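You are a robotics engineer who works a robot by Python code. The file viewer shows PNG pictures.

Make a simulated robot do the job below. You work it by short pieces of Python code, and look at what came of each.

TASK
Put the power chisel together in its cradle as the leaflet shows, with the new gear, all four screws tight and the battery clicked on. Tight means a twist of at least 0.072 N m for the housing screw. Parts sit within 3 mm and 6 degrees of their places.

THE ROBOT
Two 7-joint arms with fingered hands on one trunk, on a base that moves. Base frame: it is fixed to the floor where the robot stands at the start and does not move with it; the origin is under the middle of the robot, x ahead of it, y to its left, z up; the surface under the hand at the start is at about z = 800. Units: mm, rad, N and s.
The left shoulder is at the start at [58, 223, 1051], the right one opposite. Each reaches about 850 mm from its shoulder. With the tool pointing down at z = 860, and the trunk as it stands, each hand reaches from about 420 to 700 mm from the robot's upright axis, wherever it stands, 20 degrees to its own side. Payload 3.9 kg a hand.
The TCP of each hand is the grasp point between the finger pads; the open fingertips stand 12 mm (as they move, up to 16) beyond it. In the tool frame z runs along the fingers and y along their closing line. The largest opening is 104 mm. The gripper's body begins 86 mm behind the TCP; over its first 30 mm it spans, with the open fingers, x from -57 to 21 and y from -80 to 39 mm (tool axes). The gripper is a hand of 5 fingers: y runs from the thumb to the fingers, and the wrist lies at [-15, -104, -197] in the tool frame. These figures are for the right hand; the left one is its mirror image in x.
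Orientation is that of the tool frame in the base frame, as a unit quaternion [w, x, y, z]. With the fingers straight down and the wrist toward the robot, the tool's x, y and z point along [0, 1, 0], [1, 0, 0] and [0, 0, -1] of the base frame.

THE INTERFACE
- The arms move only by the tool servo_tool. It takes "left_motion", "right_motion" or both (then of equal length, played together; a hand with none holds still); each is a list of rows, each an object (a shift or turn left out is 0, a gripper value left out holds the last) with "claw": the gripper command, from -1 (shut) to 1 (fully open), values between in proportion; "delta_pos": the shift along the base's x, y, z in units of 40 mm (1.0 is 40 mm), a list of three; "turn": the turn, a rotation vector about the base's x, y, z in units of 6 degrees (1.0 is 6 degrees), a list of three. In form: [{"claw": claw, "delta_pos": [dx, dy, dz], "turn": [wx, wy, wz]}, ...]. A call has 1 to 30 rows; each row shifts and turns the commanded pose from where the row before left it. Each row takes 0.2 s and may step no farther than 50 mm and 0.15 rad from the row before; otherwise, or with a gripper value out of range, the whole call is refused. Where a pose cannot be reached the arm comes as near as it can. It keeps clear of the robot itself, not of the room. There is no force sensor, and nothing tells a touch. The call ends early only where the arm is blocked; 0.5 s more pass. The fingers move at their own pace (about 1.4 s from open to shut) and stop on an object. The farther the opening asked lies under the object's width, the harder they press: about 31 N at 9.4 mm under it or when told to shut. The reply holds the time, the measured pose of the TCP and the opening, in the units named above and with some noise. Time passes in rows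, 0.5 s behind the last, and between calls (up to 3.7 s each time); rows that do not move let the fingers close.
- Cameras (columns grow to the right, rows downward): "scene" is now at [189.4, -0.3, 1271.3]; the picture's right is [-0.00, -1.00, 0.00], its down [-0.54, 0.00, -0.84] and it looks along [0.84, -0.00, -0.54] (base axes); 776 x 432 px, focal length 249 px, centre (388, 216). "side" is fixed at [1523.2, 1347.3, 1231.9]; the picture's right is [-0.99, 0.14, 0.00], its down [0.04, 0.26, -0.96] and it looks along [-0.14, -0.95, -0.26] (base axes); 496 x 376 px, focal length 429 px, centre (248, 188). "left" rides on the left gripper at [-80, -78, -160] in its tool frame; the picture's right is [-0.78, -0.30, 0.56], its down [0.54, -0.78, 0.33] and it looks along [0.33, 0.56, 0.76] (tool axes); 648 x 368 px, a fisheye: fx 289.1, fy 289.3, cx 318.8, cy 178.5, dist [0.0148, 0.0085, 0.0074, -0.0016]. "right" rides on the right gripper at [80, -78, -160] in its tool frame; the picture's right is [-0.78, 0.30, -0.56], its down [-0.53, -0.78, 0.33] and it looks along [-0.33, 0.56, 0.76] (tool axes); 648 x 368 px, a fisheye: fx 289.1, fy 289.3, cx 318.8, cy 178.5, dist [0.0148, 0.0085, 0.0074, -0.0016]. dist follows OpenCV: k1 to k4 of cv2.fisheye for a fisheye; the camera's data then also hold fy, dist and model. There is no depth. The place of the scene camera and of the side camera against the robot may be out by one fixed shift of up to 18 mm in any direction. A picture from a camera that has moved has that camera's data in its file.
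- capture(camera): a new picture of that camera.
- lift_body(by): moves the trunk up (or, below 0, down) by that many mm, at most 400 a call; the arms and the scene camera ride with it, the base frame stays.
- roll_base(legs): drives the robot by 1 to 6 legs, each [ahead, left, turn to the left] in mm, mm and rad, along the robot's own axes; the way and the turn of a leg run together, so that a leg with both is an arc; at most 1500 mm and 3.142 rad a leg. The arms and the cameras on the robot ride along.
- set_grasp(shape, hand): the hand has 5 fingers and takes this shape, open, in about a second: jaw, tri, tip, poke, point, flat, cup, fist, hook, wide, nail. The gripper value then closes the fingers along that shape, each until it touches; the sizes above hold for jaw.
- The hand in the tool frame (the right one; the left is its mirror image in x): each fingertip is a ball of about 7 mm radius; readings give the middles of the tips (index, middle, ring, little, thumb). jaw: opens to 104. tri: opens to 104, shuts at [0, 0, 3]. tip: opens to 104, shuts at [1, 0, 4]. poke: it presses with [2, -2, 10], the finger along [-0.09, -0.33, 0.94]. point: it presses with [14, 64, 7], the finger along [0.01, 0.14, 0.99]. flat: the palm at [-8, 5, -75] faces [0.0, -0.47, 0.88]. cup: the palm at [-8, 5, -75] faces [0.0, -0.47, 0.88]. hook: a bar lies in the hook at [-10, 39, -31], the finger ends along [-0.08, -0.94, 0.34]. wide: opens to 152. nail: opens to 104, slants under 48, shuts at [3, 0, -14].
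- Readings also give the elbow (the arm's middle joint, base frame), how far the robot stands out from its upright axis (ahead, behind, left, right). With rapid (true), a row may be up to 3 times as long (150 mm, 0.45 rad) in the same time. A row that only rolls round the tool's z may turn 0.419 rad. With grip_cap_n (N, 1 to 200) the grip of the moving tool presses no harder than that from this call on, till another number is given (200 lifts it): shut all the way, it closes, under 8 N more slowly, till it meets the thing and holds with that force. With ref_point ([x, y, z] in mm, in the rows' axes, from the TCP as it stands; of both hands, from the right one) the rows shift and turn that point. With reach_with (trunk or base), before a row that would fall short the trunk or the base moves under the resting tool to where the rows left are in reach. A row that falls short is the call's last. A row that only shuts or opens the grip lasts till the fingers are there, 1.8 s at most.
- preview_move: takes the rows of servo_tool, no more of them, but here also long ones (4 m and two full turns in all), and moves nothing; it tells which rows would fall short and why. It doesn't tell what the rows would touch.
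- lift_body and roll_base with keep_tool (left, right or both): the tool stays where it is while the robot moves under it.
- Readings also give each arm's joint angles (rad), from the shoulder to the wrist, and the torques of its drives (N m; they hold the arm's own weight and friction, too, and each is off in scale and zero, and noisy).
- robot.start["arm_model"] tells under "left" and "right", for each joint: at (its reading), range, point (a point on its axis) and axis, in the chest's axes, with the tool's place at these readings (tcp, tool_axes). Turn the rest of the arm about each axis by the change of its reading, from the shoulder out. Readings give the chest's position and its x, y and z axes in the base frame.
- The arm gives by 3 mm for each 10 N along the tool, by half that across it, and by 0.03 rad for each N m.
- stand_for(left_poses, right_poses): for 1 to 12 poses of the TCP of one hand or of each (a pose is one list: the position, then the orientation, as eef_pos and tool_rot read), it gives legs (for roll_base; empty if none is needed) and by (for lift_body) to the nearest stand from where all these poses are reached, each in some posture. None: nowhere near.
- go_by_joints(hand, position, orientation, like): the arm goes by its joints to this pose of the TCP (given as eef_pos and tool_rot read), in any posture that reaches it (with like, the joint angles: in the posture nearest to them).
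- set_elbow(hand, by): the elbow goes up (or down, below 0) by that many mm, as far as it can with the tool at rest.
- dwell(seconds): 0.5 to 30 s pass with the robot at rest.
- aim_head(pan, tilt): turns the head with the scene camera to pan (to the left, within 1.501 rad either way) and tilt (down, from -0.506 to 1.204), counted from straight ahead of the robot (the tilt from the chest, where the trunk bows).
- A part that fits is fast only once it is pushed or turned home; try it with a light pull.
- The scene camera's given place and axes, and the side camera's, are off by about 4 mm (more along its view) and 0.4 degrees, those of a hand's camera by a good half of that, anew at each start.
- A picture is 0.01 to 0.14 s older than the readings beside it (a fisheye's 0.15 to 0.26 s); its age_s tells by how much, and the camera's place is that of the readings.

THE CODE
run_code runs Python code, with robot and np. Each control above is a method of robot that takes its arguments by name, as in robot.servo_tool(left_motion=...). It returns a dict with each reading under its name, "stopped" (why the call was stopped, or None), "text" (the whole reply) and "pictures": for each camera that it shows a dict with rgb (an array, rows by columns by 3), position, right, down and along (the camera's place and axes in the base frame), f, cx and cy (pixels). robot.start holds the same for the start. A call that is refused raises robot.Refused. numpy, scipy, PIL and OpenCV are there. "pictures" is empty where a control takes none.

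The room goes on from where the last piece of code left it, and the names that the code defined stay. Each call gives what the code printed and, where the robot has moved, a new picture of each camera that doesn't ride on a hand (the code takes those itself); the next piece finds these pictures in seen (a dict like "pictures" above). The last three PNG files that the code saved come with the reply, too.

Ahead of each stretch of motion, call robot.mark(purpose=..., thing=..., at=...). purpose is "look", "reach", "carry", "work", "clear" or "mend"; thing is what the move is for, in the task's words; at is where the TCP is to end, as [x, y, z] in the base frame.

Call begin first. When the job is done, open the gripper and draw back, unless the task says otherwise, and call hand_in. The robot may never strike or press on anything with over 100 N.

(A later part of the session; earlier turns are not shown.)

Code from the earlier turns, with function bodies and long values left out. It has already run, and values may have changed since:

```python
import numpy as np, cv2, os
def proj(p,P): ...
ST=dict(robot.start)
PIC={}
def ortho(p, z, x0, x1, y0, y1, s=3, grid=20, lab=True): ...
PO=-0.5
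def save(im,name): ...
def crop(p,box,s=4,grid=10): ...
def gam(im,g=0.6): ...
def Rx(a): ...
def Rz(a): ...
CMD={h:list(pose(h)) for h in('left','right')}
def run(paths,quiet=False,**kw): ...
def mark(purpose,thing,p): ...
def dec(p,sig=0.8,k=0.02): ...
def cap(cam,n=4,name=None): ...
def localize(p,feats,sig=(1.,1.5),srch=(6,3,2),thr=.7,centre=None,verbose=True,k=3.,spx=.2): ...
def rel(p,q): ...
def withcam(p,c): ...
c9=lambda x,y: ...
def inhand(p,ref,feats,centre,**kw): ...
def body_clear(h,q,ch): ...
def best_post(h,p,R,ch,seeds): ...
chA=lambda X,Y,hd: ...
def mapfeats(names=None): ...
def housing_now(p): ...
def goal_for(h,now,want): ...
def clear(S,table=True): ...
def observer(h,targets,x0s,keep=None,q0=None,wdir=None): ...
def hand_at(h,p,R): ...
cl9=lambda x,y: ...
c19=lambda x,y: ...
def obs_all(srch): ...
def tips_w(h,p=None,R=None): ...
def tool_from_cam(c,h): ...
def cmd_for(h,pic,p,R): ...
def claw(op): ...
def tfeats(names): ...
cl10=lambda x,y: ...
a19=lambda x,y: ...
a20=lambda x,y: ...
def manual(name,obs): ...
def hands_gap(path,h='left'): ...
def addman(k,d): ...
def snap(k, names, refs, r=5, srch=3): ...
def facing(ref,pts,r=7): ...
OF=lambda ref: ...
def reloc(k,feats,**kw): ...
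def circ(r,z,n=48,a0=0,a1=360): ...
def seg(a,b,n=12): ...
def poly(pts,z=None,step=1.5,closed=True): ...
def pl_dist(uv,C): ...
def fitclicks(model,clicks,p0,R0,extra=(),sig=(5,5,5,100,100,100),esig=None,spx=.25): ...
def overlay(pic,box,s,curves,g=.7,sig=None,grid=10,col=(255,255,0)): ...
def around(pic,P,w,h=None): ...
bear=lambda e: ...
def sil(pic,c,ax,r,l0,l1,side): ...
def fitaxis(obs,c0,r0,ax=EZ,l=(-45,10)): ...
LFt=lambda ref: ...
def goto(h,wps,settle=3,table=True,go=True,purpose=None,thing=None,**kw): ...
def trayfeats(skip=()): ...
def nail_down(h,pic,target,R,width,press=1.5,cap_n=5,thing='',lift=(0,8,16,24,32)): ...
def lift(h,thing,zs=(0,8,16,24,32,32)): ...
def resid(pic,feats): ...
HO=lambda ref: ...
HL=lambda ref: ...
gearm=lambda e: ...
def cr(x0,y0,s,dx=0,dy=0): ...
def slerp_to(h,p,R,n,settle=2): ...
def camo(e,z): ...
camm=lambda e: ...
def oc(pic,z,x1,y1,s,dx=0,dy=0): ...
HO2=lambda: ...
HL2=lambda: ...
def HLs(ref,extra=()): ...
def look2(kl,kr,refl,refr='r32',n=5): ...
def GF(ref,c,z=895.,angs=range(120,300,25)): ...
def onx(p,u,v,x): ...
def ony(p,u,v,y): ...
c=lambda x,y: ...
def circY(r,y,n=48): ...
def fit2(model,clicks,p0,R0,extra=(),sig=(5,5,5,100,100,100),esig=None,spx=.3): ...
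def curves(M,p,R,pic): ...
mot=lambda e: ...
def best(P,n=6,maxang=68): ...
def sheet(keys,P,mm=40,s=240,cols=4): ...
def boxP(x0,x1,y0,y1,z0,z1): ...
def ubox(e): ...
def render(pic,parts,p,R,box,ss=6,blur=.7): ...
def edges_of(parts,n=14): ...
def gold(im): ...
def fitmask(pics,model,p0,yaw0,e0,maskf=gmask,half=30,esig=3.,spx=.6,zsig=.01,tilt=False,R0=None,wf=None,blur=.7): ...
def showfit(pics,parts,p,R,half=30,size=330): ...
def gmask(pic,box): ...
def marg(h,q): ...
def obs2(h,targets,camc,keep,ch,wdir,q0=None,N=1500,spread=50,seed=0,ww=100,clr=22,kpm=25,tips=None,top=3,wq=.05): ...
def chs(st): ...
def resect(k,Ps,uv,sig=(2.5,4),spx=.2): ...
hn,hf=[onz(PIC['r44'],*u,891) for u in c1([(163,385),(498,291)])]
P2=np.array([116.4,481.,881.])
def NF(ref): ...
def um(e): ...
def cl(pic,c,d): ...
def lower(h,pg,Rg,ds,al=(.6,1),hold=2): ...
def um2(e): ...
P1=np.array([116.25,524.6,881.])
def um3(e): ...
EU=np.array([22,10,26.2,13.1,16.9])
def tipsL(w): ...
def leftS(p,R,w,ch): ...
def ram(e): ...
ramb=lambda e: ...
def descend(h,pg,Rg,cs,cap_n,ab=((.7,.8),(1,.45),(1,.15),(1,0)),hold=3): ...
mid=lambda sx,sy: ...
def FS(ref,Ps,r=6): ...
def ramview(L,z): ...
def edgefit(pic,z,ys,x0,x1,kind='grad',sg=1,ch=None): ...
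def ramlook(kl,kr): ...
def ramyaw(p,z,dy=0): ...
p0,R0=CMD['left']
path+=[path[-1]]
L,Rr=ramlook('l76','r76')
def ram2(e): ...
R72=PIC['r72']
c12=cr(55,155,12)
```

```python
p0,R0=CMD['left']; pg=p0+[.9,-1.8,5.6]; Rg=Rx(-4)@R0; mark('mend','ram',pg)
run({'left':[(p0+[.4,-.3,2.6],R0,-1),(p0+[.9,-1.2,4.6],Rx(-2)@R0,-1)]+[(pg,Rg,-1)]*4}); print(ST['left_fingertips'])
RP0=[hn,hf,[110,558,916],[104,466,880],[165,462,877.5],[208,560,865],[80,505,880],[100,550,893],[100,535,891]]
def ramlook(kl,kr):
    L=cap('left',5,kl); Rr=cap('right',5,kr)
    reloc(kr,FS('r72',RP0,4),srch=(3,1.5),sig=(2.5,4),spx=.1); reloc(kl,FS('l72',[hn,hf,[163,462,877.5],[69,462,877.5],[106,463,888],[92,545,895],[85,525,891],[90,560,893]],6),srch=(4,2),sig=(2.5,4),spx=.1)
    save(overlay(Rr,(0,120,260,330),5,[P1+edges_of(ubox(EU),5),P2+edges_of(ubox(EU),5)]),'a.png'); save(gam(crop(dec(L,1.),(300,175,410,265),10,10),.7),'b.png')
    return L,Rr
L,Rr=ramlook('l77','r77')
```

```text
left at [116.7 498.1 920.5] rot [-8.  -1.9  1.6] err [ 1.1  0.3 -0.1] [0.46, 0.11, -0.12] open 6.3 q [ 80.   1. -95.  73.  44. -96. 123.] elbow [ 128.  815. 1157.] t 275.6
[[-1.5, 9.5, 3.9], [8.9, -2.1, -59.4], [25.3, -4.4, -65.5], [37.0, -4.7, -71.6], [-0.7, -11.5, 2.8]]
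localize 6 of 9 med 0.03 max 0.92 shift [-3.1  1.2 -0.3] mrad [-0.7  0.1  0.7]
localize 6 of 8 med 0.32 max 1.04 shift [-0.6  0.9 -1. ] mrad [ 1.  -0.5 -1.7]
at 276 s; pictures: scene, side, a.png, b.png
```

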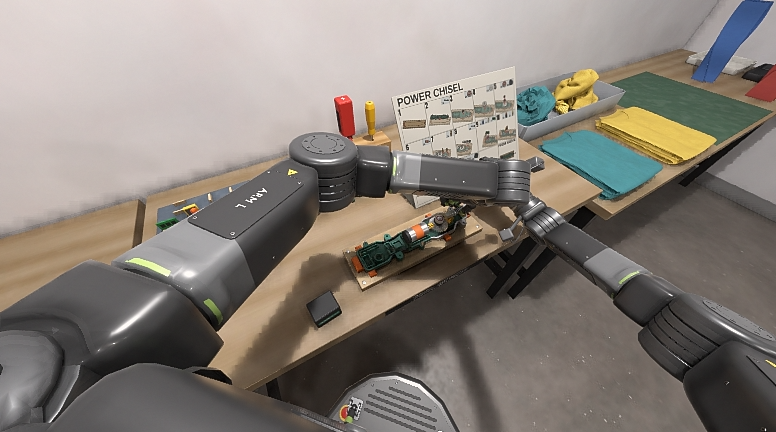

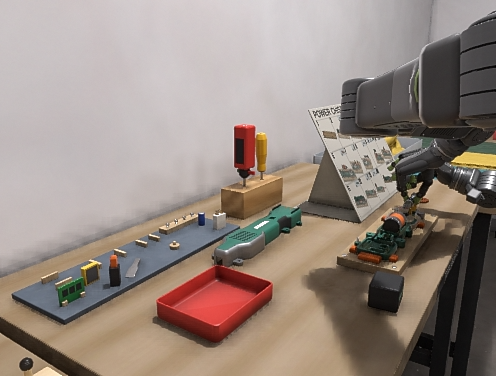

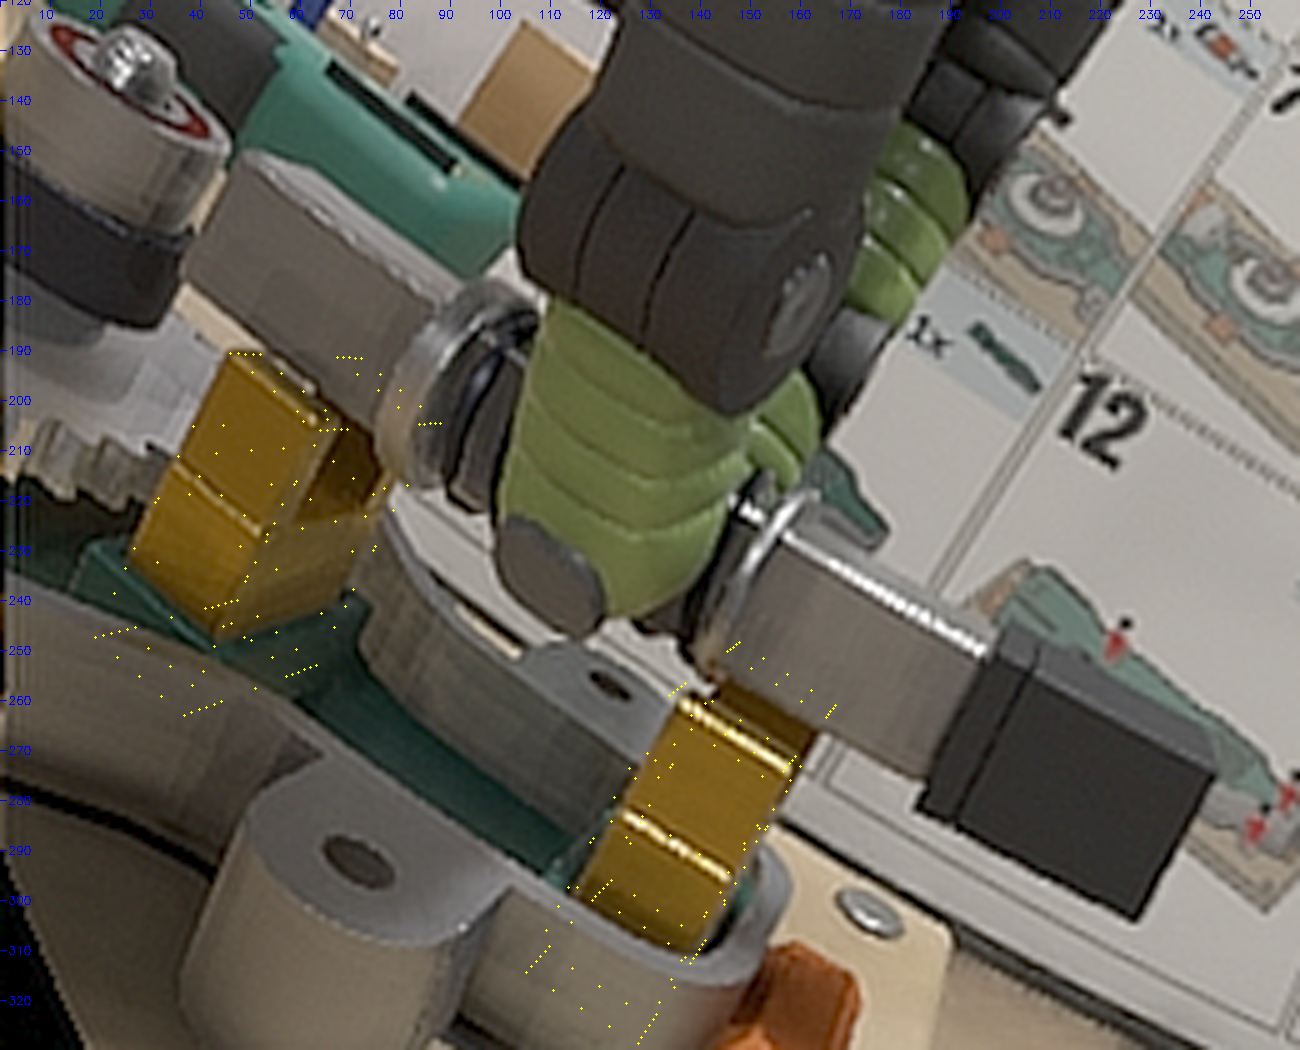

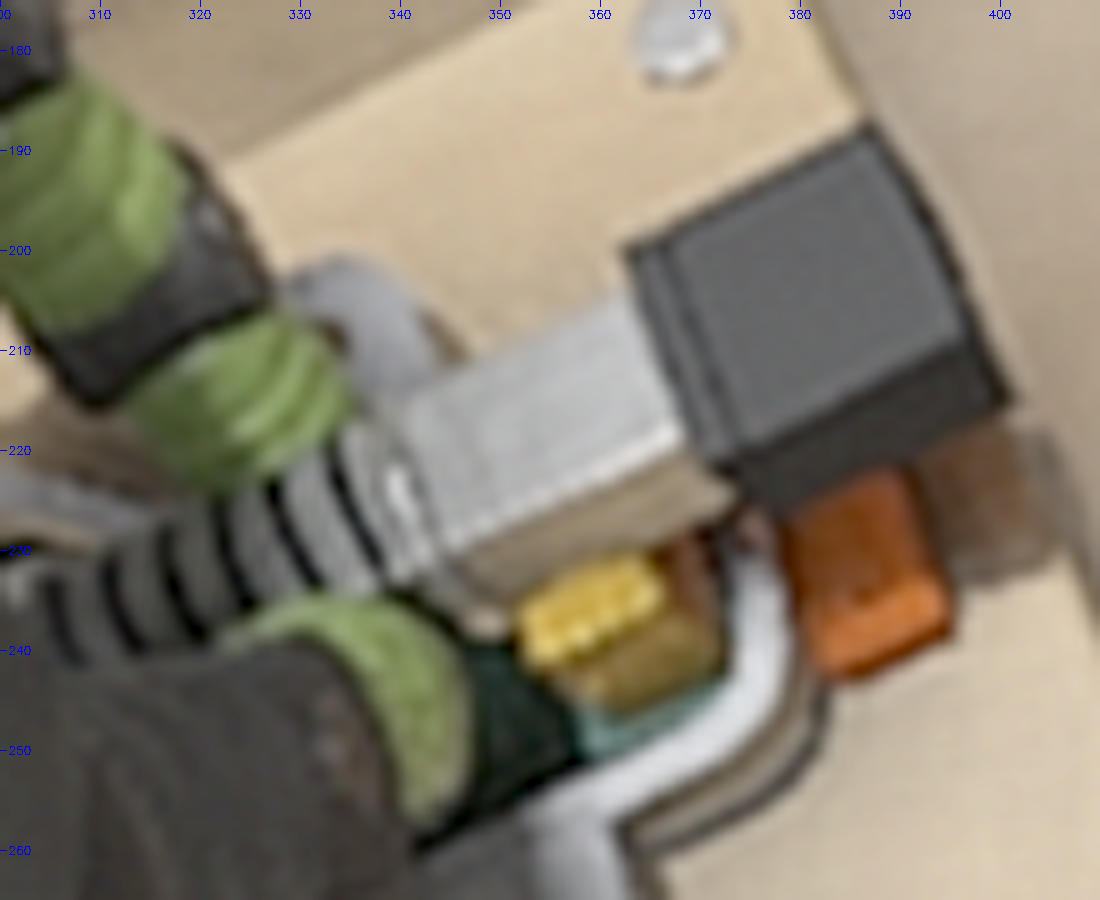

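```python
def edgeX(pic,x,ys,z0,z1,sg=1,ch=None):
    out=[]; zs=np.arange(z0,z1,.04); im=pic['rgb'].astype(np.float32); g=im.mean(2) if ch is None else im@np.array(ch,np.float32)
    for y in ys:
        uv=proj(pic,np.c_[np.full_like(zs,x),np.full_like(zs,y),zs]).astype(np.float32)+PO
        v=cv2.GaussianBlur(cv2.remap(g,uv[None,:,0],uv[None,:,1],cv2.INTER_CUBIC),(0,0),5)[0]; d=sg*np.gradient(v); w=np.maximum(d-.6*d.max(),0); out.append((w*zs).sum()/w.sum())
    return round(float(np.mean(out)),2),round(float(np.std(out)),2)
def sideview(pic,x,y0=445,y1=550,z0=893,z1=926,s=12):
    ys=y1-(np.arange(int((y1-y0)*s))+.5)/s; zs=z1-(np.arange(int((z1-z0)*s))+.5)/s; Z,Y=np.meshgrid(zs,ys,indexing='ij')
    uv=proj(pic,np.stack([np.full_like(Y,x),Y,Z],-1)).astype(np.float32)+PO; im=gam(cv2.remap(dec(pic,.8)['rgb'],uv[...,0],uv[...,1],cv2.INTER_CUBIC),.7)
    for y in range(int(np.ceil(y0/5)*5),int(y1),5):
        c=int((y1-y)*s); cv2.line(im,(c,0),(c,6),(0,0,255),1); cv2.putText(im,str(y),(c-12,18),0,.38,(0,0,255),1)
        for z in range(int(np.ceil(z0/5)*5),int(z1),5): cv2.circle(im,(c,int((z1-z)*s)),1,(0,255,255),-1); cv2.putText(im,str(z),(2,int((z1-z)*s)+4),0,.38,(0,0,255),1)
    return im
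for kr,kl,dy in(('r69','l69',0),('r72','l72',0),('r73','l73',-.7),('r77','l77',-1.8)):
    a_=edgeX(PIC[kr],110.3,np.arange(533,539.),905,913,-1); b_=edgeX(PIC[kr],108.1,np.arange(452,462.),904,912,-1)
    print(kr,a_,b_,'pitch',round(np.degrees((a_[0]-b_[0]-.5)/79),2)); ramyaw(PIC[kl],b_[0]+12.3,dy)
save(np.vstack([sideview(PIC[k],110.3) for k in('r72','r77')]),'a.png')
```

```text
r69 (907.87, 0.01) (906.42, 0.04) pitch 0.69
block far (np.float64(124.24), np.float64(-1.43), 0.07) bar near (np.float64(110.45), np.float64(-1.38), 0.08) bar far (np.float64(121.99), np.float64(-0.94), 0.12) block bottom (np.float64(107.37), np.float64(-0.62), 0.07) prong (np.float64(107.79), np.float64(-0.26), 0.03)
r72 (910.83, 0.07) (908.89, 0.02) pitch 1.04
block far (np.float64(123.97), np.float64(-1.86), 0.05) bar near (np.float64(110.2), np.float64(-1.76), 0.07) bar far (np.float64(121.8), np.float64(-1.18), 0.12) block bottom (np.float64(107.17), np.float64(-1.79), 0.08) prong (np.float64(107.76), np.float64(1.7), 0.02)
r73 (907.53, 0.04) (907.38, 0.09) pitch -0.25
block far (np.float64(125.83), np.float64(1.57), 0.06) bar near (np.float64(110.97), np.float64(1.06), 0.09) bar far (np.float64(122.55), np.float64(3.37), 0.1) block bottom (np.float64(108.89), np.float64(2.78), 0.11) prong (np.float64(107.67), np.float64(2.21), 0.03)
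r77 (907.48, 0.08) (909.6, 0.12) pitch -1.9
block far (np.float64(123.22), np.float64(0.43), 0.04) bar near (np.float64(108.99), np.float64(-0.78), 0.05) bar far (np.float64(120.87), np.float64(0.02), 0.04) block bottom (np.float64(106.34), np.float64(-2.23), 0.19) prong (np.float64(107.49), np.float64(1.53), 0.06)
at 276 s; pictures: a.png
```

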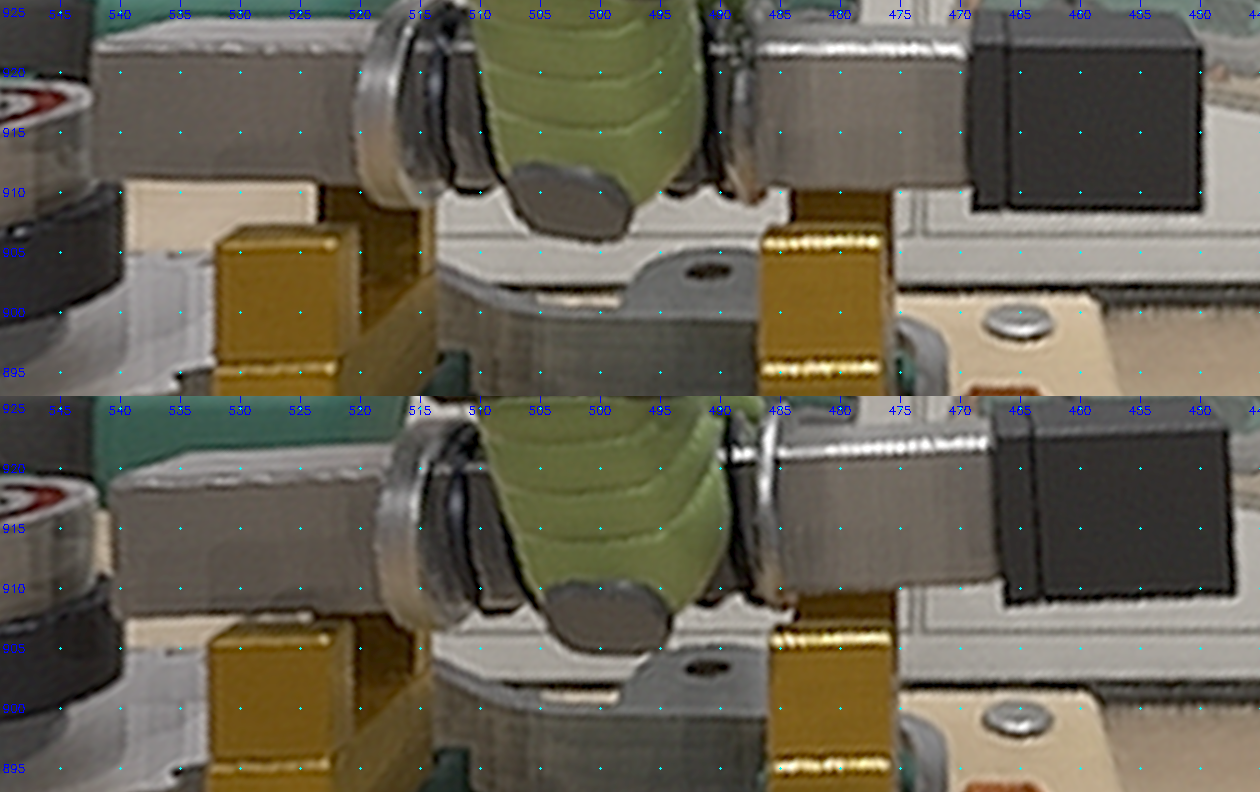

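```python
p0,R0=CMD['left']; pg=p0+[.55,1.05,.3]; Rg=Rz(1.0)@R0; mark('carry','ram',pg-[0,0,11])
run({'left':[(pg,Rg,-1),(pg,Rg,-1)]+[(pg-[0,0,d],Rg,-1) for d in(1.2,2.4,3.4,3.4,3.4)]}); print(ST['left_fingertips'])
L,Rr=ramlook('l78','r78')
a_=edgeX(Rr,110.3,np.arange(535,539.),902,911,-1); b_=edgeX(Rr,108.1,np.arange(452,462.),902,911,-1); print(a_,b_); ramyaw(L,b_[0]+12,-.7)
save(sideview(Rr,110.3),'a.png')
```

```text
left at [117.3 498.3 917.9] rot [-8.2 -2.3  2.7] err [ 1.1 -0.5  0.4] [0.26, -0.23, -0.07] open 6.4 q [ 80.   1. -95.  72.  44. -97. 124.] elbow [ 126.  814. 1156.] t 277.2
[[-4.0, 9.0, 4.0], [8.9, -2.1, -59.4], [25.3, -4.4, -65.5], [37.0, -4.7, -71.6], [-1.9, -12.1, 3.0]]
localize 4 of 9 med 0.03 max 0.48 shift [-3.3  1.1  0. ] mrad [-1.4  0.1  1. ]
localize 6 of 8 med 0.43 max 1.23 shift [-1.5  0.  -0.4] mrad [ 0.1 -3.  -3.8]
(908.15, 2.45) (908.44, 1.82)
block far (np.float64(126.55), np.float64(4.6), 0.06) bar near (np.float64(110.58), np.float64(5.1), 0.1) bar far (np.float64(122.16), np.float64(0.75), 0.53) block bottom (np.float64(109.29), np.float64(4.51), 0.06) prong (np.float64(107.52), np.float64(2.77), 0.06)
at 277 s; pictures: scene, side, b.png, a.png
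```

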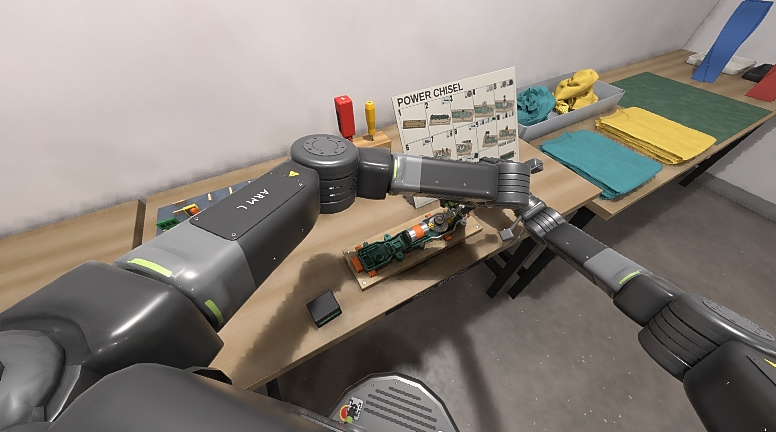

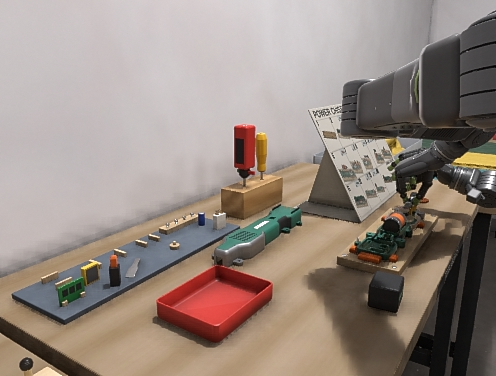

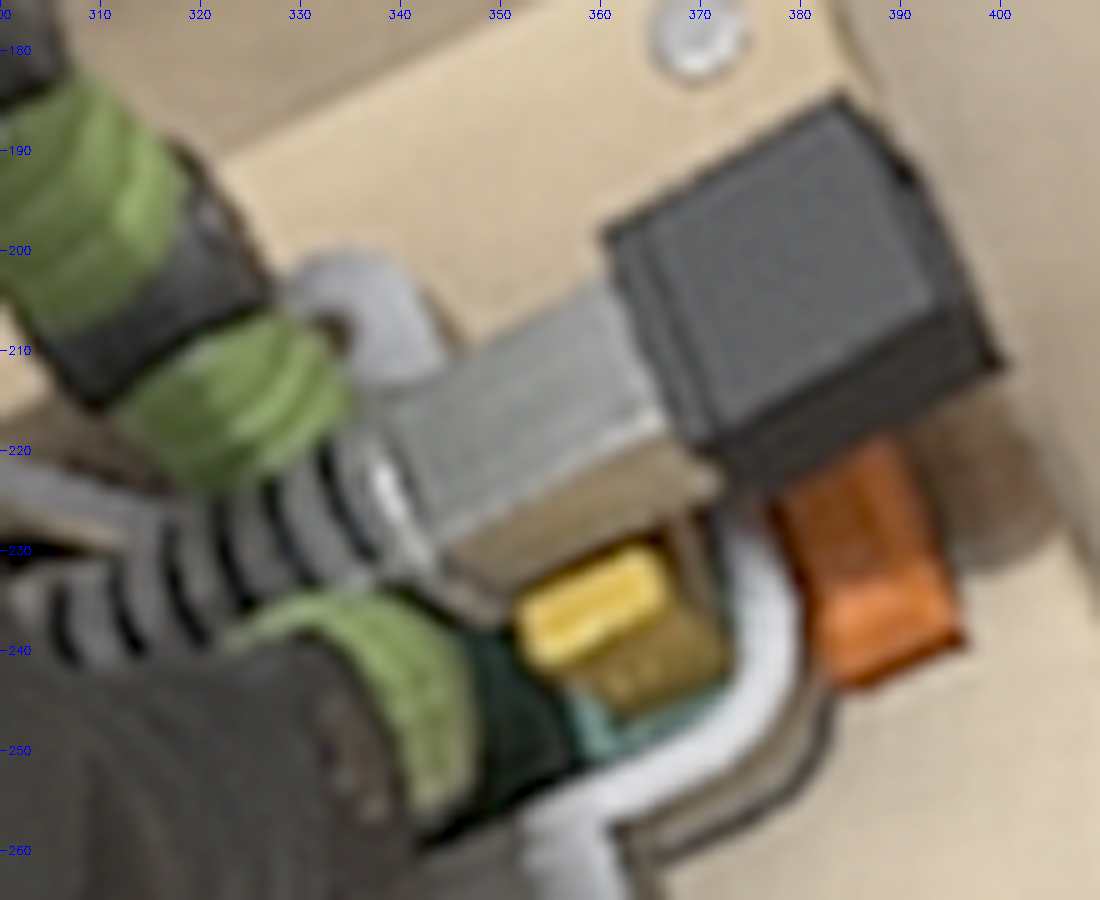

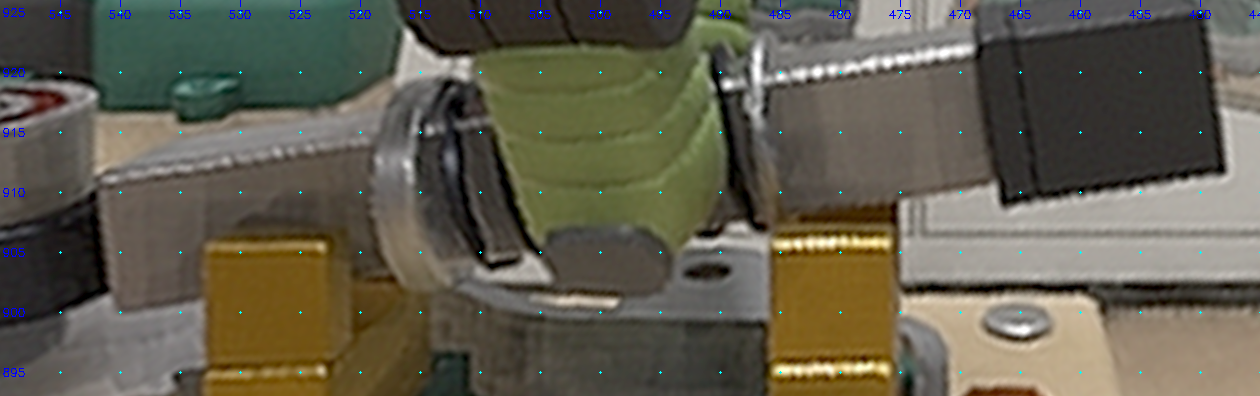

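```python
p0,R0=CMD['left']; pg=p0+[0,1.5,2.6]
run({'left':[(p0+[0,.3,2.2],R0,-1),(pg,R0,-1),(pg,R0,-1)]+[(pg-[0,0,d],R0,-1) for d in(1.2,2.4,3.6,4.6,4.6,4.6)]}); print(ST['left_fingertips'])
L,Rr=ramlook('l79','r79'); save(sideview(Rr,110.3),'a.png')
```

```text
left at [118.2 501.4 917.2] rot [-8.2 -2.3  2.7] err [2.  1.2 1.7] [0.26, -0.23, -0.07] open 6.4 q [ 80.   1. -95.  73.  44. -97. 124.] elbow [ 128.  812. 1155.] t 279.1
[[-4.0, 9.0, 4.0], [8.9, -2.1, -59.4], [25.3, -4.4, -65.5], [37.0, -4.7, -71.6], [-1.9, -12.1, 3.0]]
localize 4 of 9 med 0.04 max 0.33 shift [-3.3  1.  -0. ] mrad [-1.4  0.4  1. ]
localize 6 of 8 med 0.37 max 1.09 shift [-1.6  0.8 -1.5] mrad [ 2.  -0.6 -4.8]
at 279 s; pictures: scene, side, b.png, a.png
```

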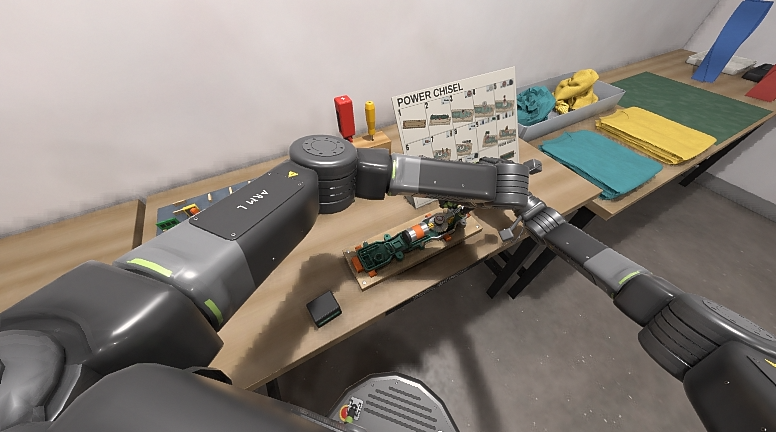

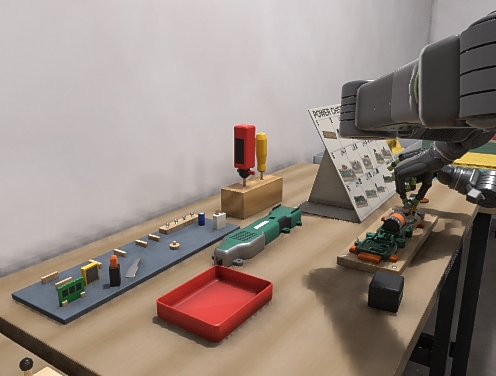

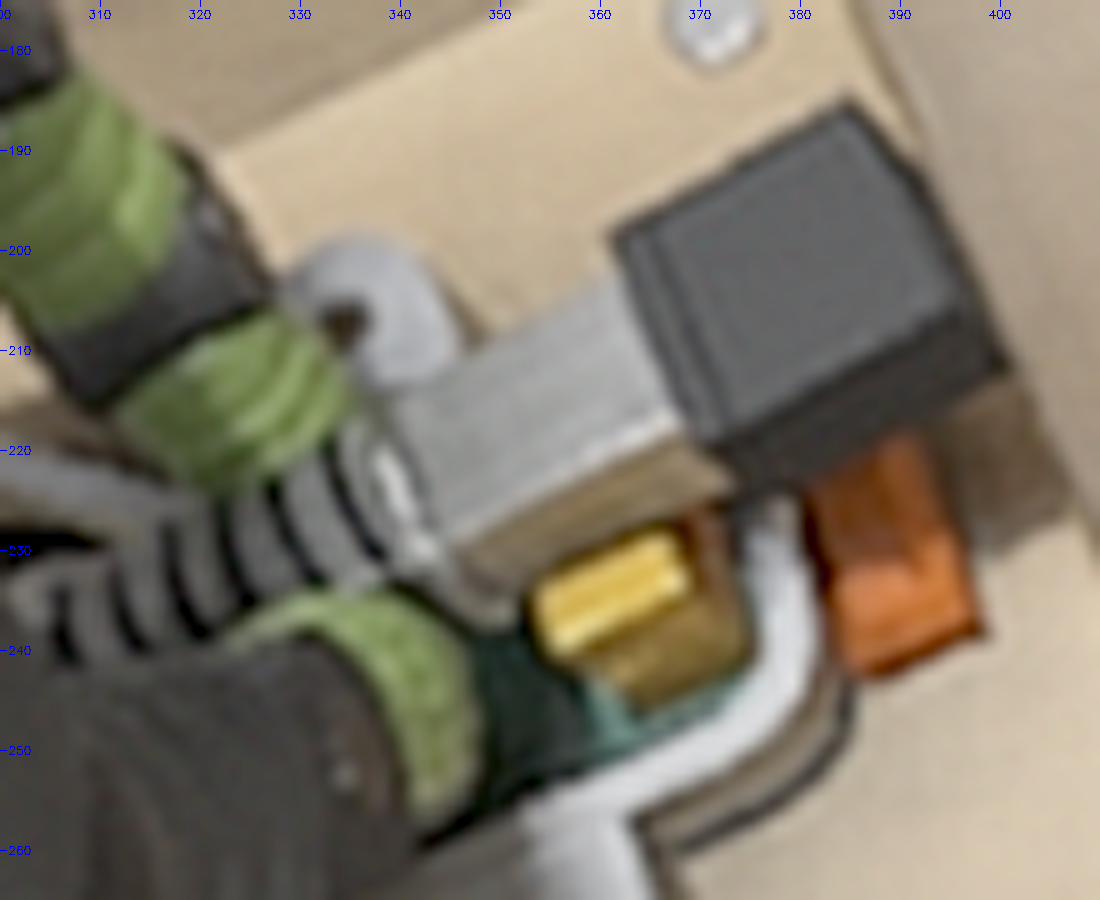

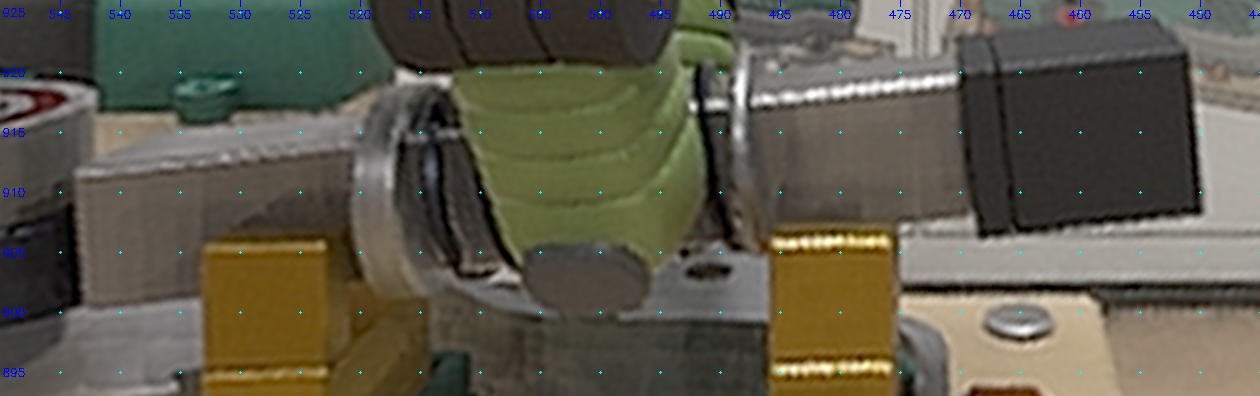

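```python
p0,R0=CMD['left']
run({'left':[(p0+[-.1*min(k,3),-.25*min(k,3),-1.0*k],Rx(min(k,4))@R0,-1) for k in(1,2,3,4,4,4)]}); print(ST['left_fingertips'])
L,Rr=ramlook('l80','r80'); save(sideview(Rr,110.3),'a.png')
```

```text
left at [116.6 499.4 912.7] rot [-4.1 -2.2  2.6] err [ 0.7 -0.1  1.2] [0.31, -0.05, -0.1] open 6.4 q [ 80.  -2. -95.  68.  45. -98. 120.] elbow [ 118.  801. 1156.] t 280.4
[[-4.0, 9.0, 4.0], [8.9, -2.1, -59.4], [25.3, -4.4, -65.5], [37.0, -4.7, -71.6], [-1.9, -12.1, 3.0]]
localize 3 of 9 med 0.02 max 0.02 shift [-3.4  1.2  0.1] mrad [-2.6  0.2 -0.8]
localize 6 of 8 med 1.4 max 2.57 shift [ 1.   3.1 -6. ] mrad [-1.7 -0.3 -1. ]
at 280 s; pictures: scene, side, b.png, a.png
```

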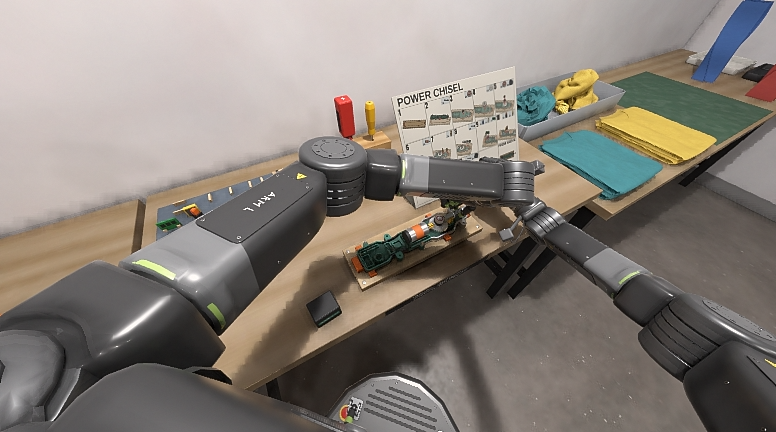

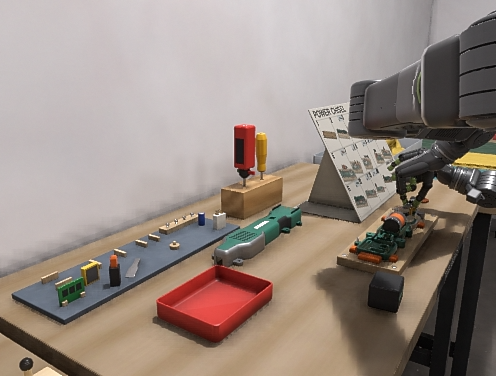

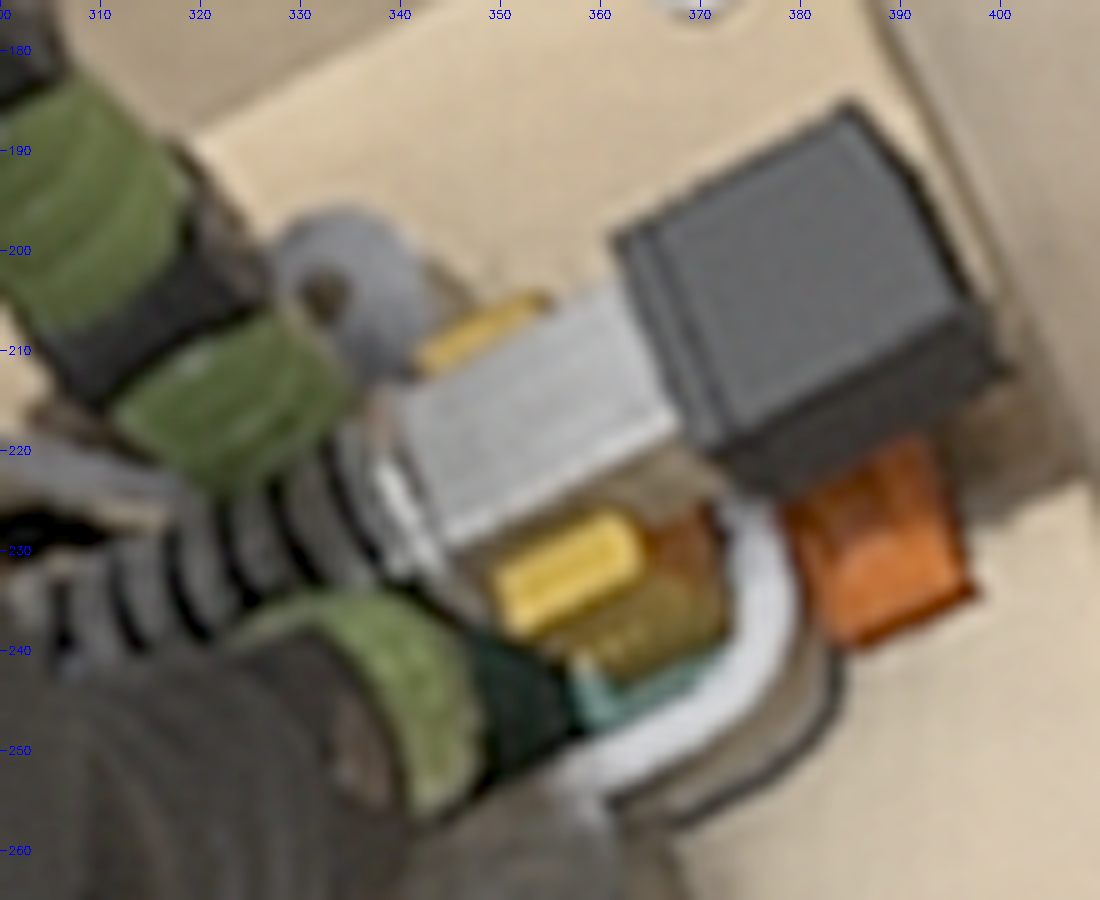

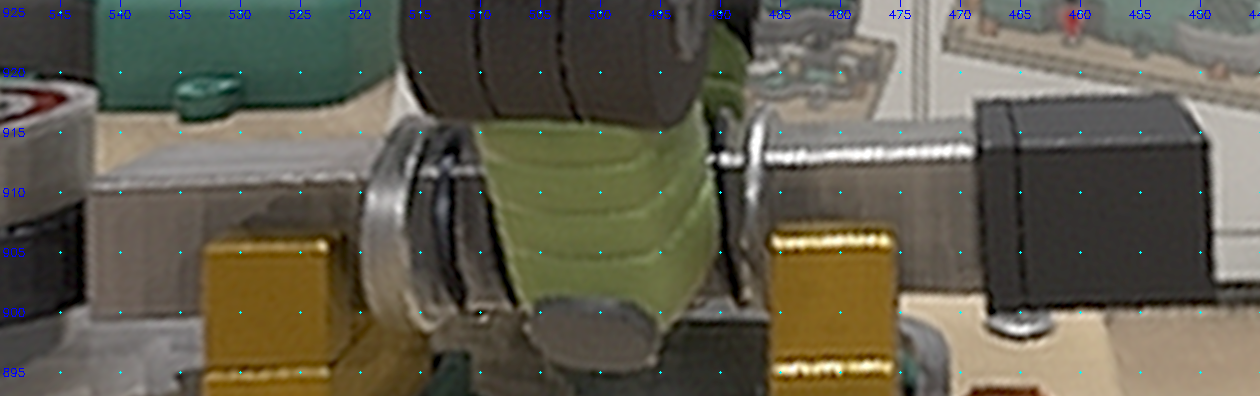

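```python
p0,R0=CMD['left']; mark('work','ram',p0-[0,0,4.4])
run({'left':[(p0+[0,0,-d],Rx(a)@R0,-1) for d,a in((1.2,1),(2.4,2),(3.5,2),(4.4,2),(4.4,2))]}); print(ST['left_fingertips'])
L,Rr=ramlook('l81','r81'); save(sideview(Rr,110.3),'a.png')
```

```text
left at [116.8 499.6 909.9] rot [-2.5 -2.3  2.6] err [0.9 0.1 2.8] [-0.1, -0.09, -0.07] open 6.4 q [ 79.  -3. -95.  65.  46. -98. 119.] elbow [ 113.  799. 1153.] t 281.5
[[-4.0, 9.0, 4.0], [8.9, -2.1, -59.4], [25.3, -4.4, -65.5], [37.0, -4.7, -71.6], [-1.9, -12.1, 3.0]]
localize 3 of 9 med 0.06 max 0.1 shift [-2.7  0.9  0.4] mrad [-0.5  4.1  3.1]
localize 6 of 8 med 0.18 max 0.84 shift [ 0.2 -1.   0. ] mrad [ 1.6  2.7 -1.6]
at 282 s; pictures: scene, side, b.png, a.png
```

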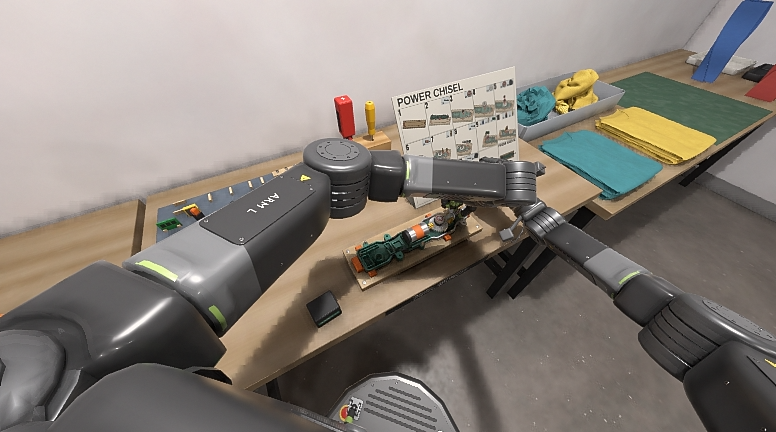

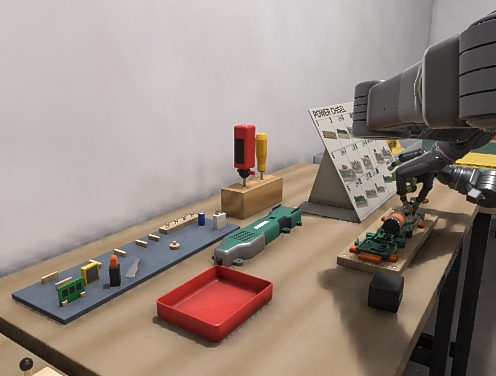

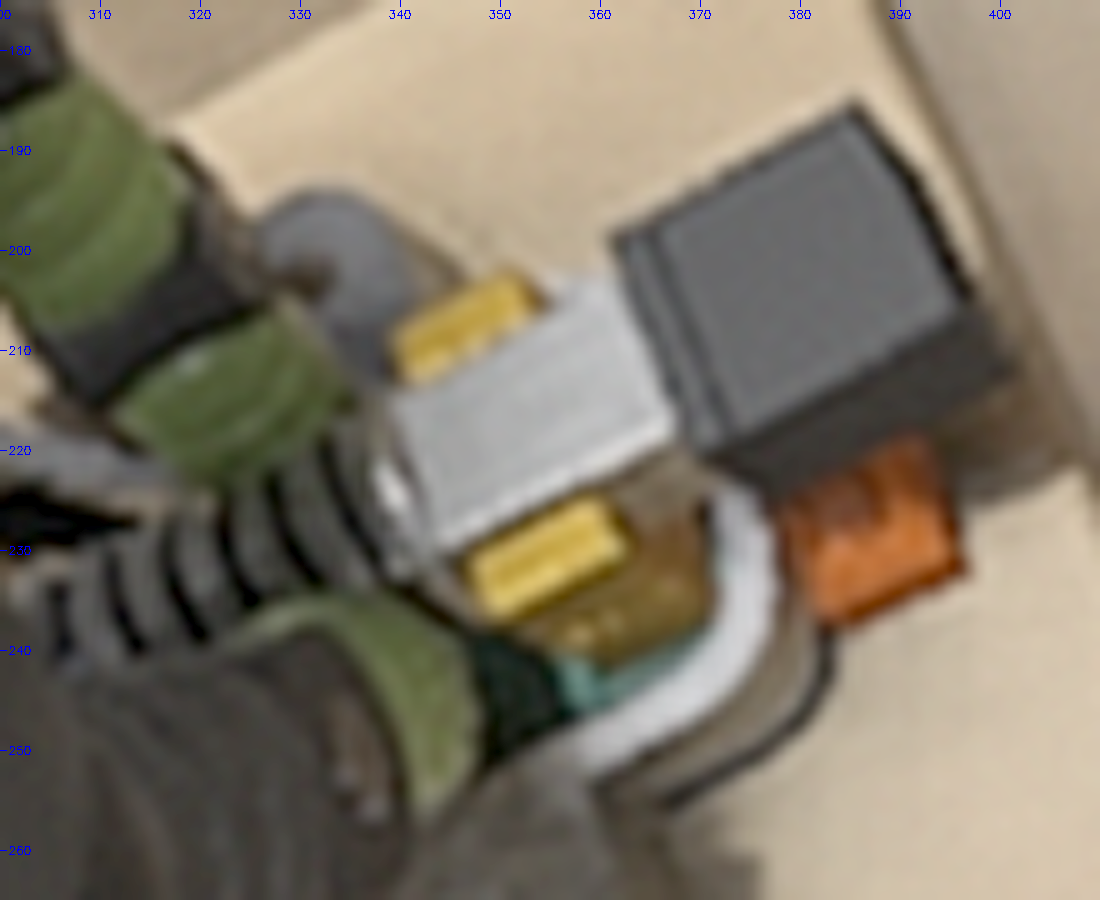

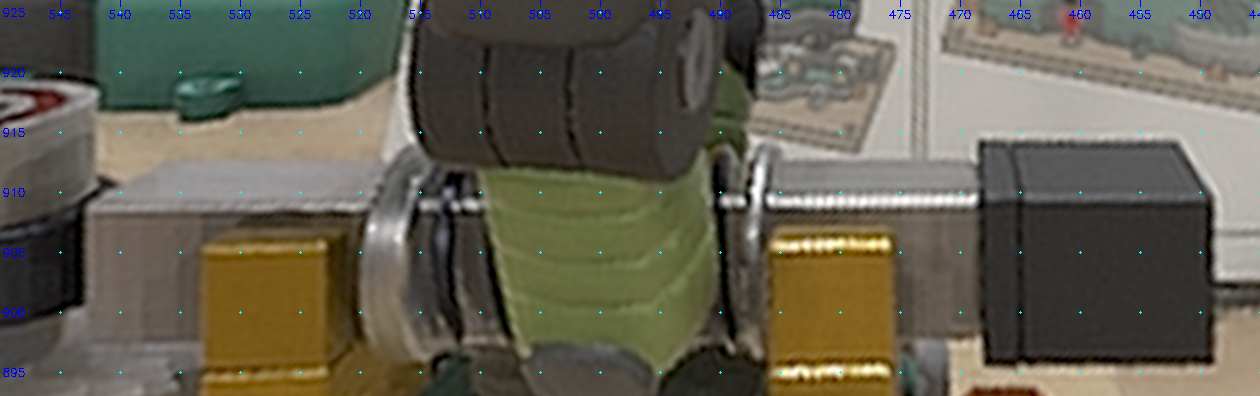

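```python
bb=best([116,740,888],14); print(bb)
save(sheet(bb[:12],[116,735,888],65,330),'a.png')
save(gam(ortho(dec(PIC['r19'],.8),888.5,75,160,655,790,10,10),.8),'b.png')
```

```text
[(np.float64(0.68), 'r17'), (np.float64(0.68), 'r18'), (np.float64(0.74), 'r16'), (np.float64(0.8), 'l45'), (np.float64(0.92), 'r64'), (np.float64(0.93), 'r63'), (np.float64(0.94), 'r62'), (np.float64(0.95), 'r61'), (np.float64(0.96), 'l43'), (np.float64(0.96), 'l44'), (np.float64(0.98), 'l37'), (np.float64(0.98), 'l41'), (np.float64(0.98), 'l42'), (np.float64(0.99), 'r51')]
at 282 s; pictures: a.png, b.png
```

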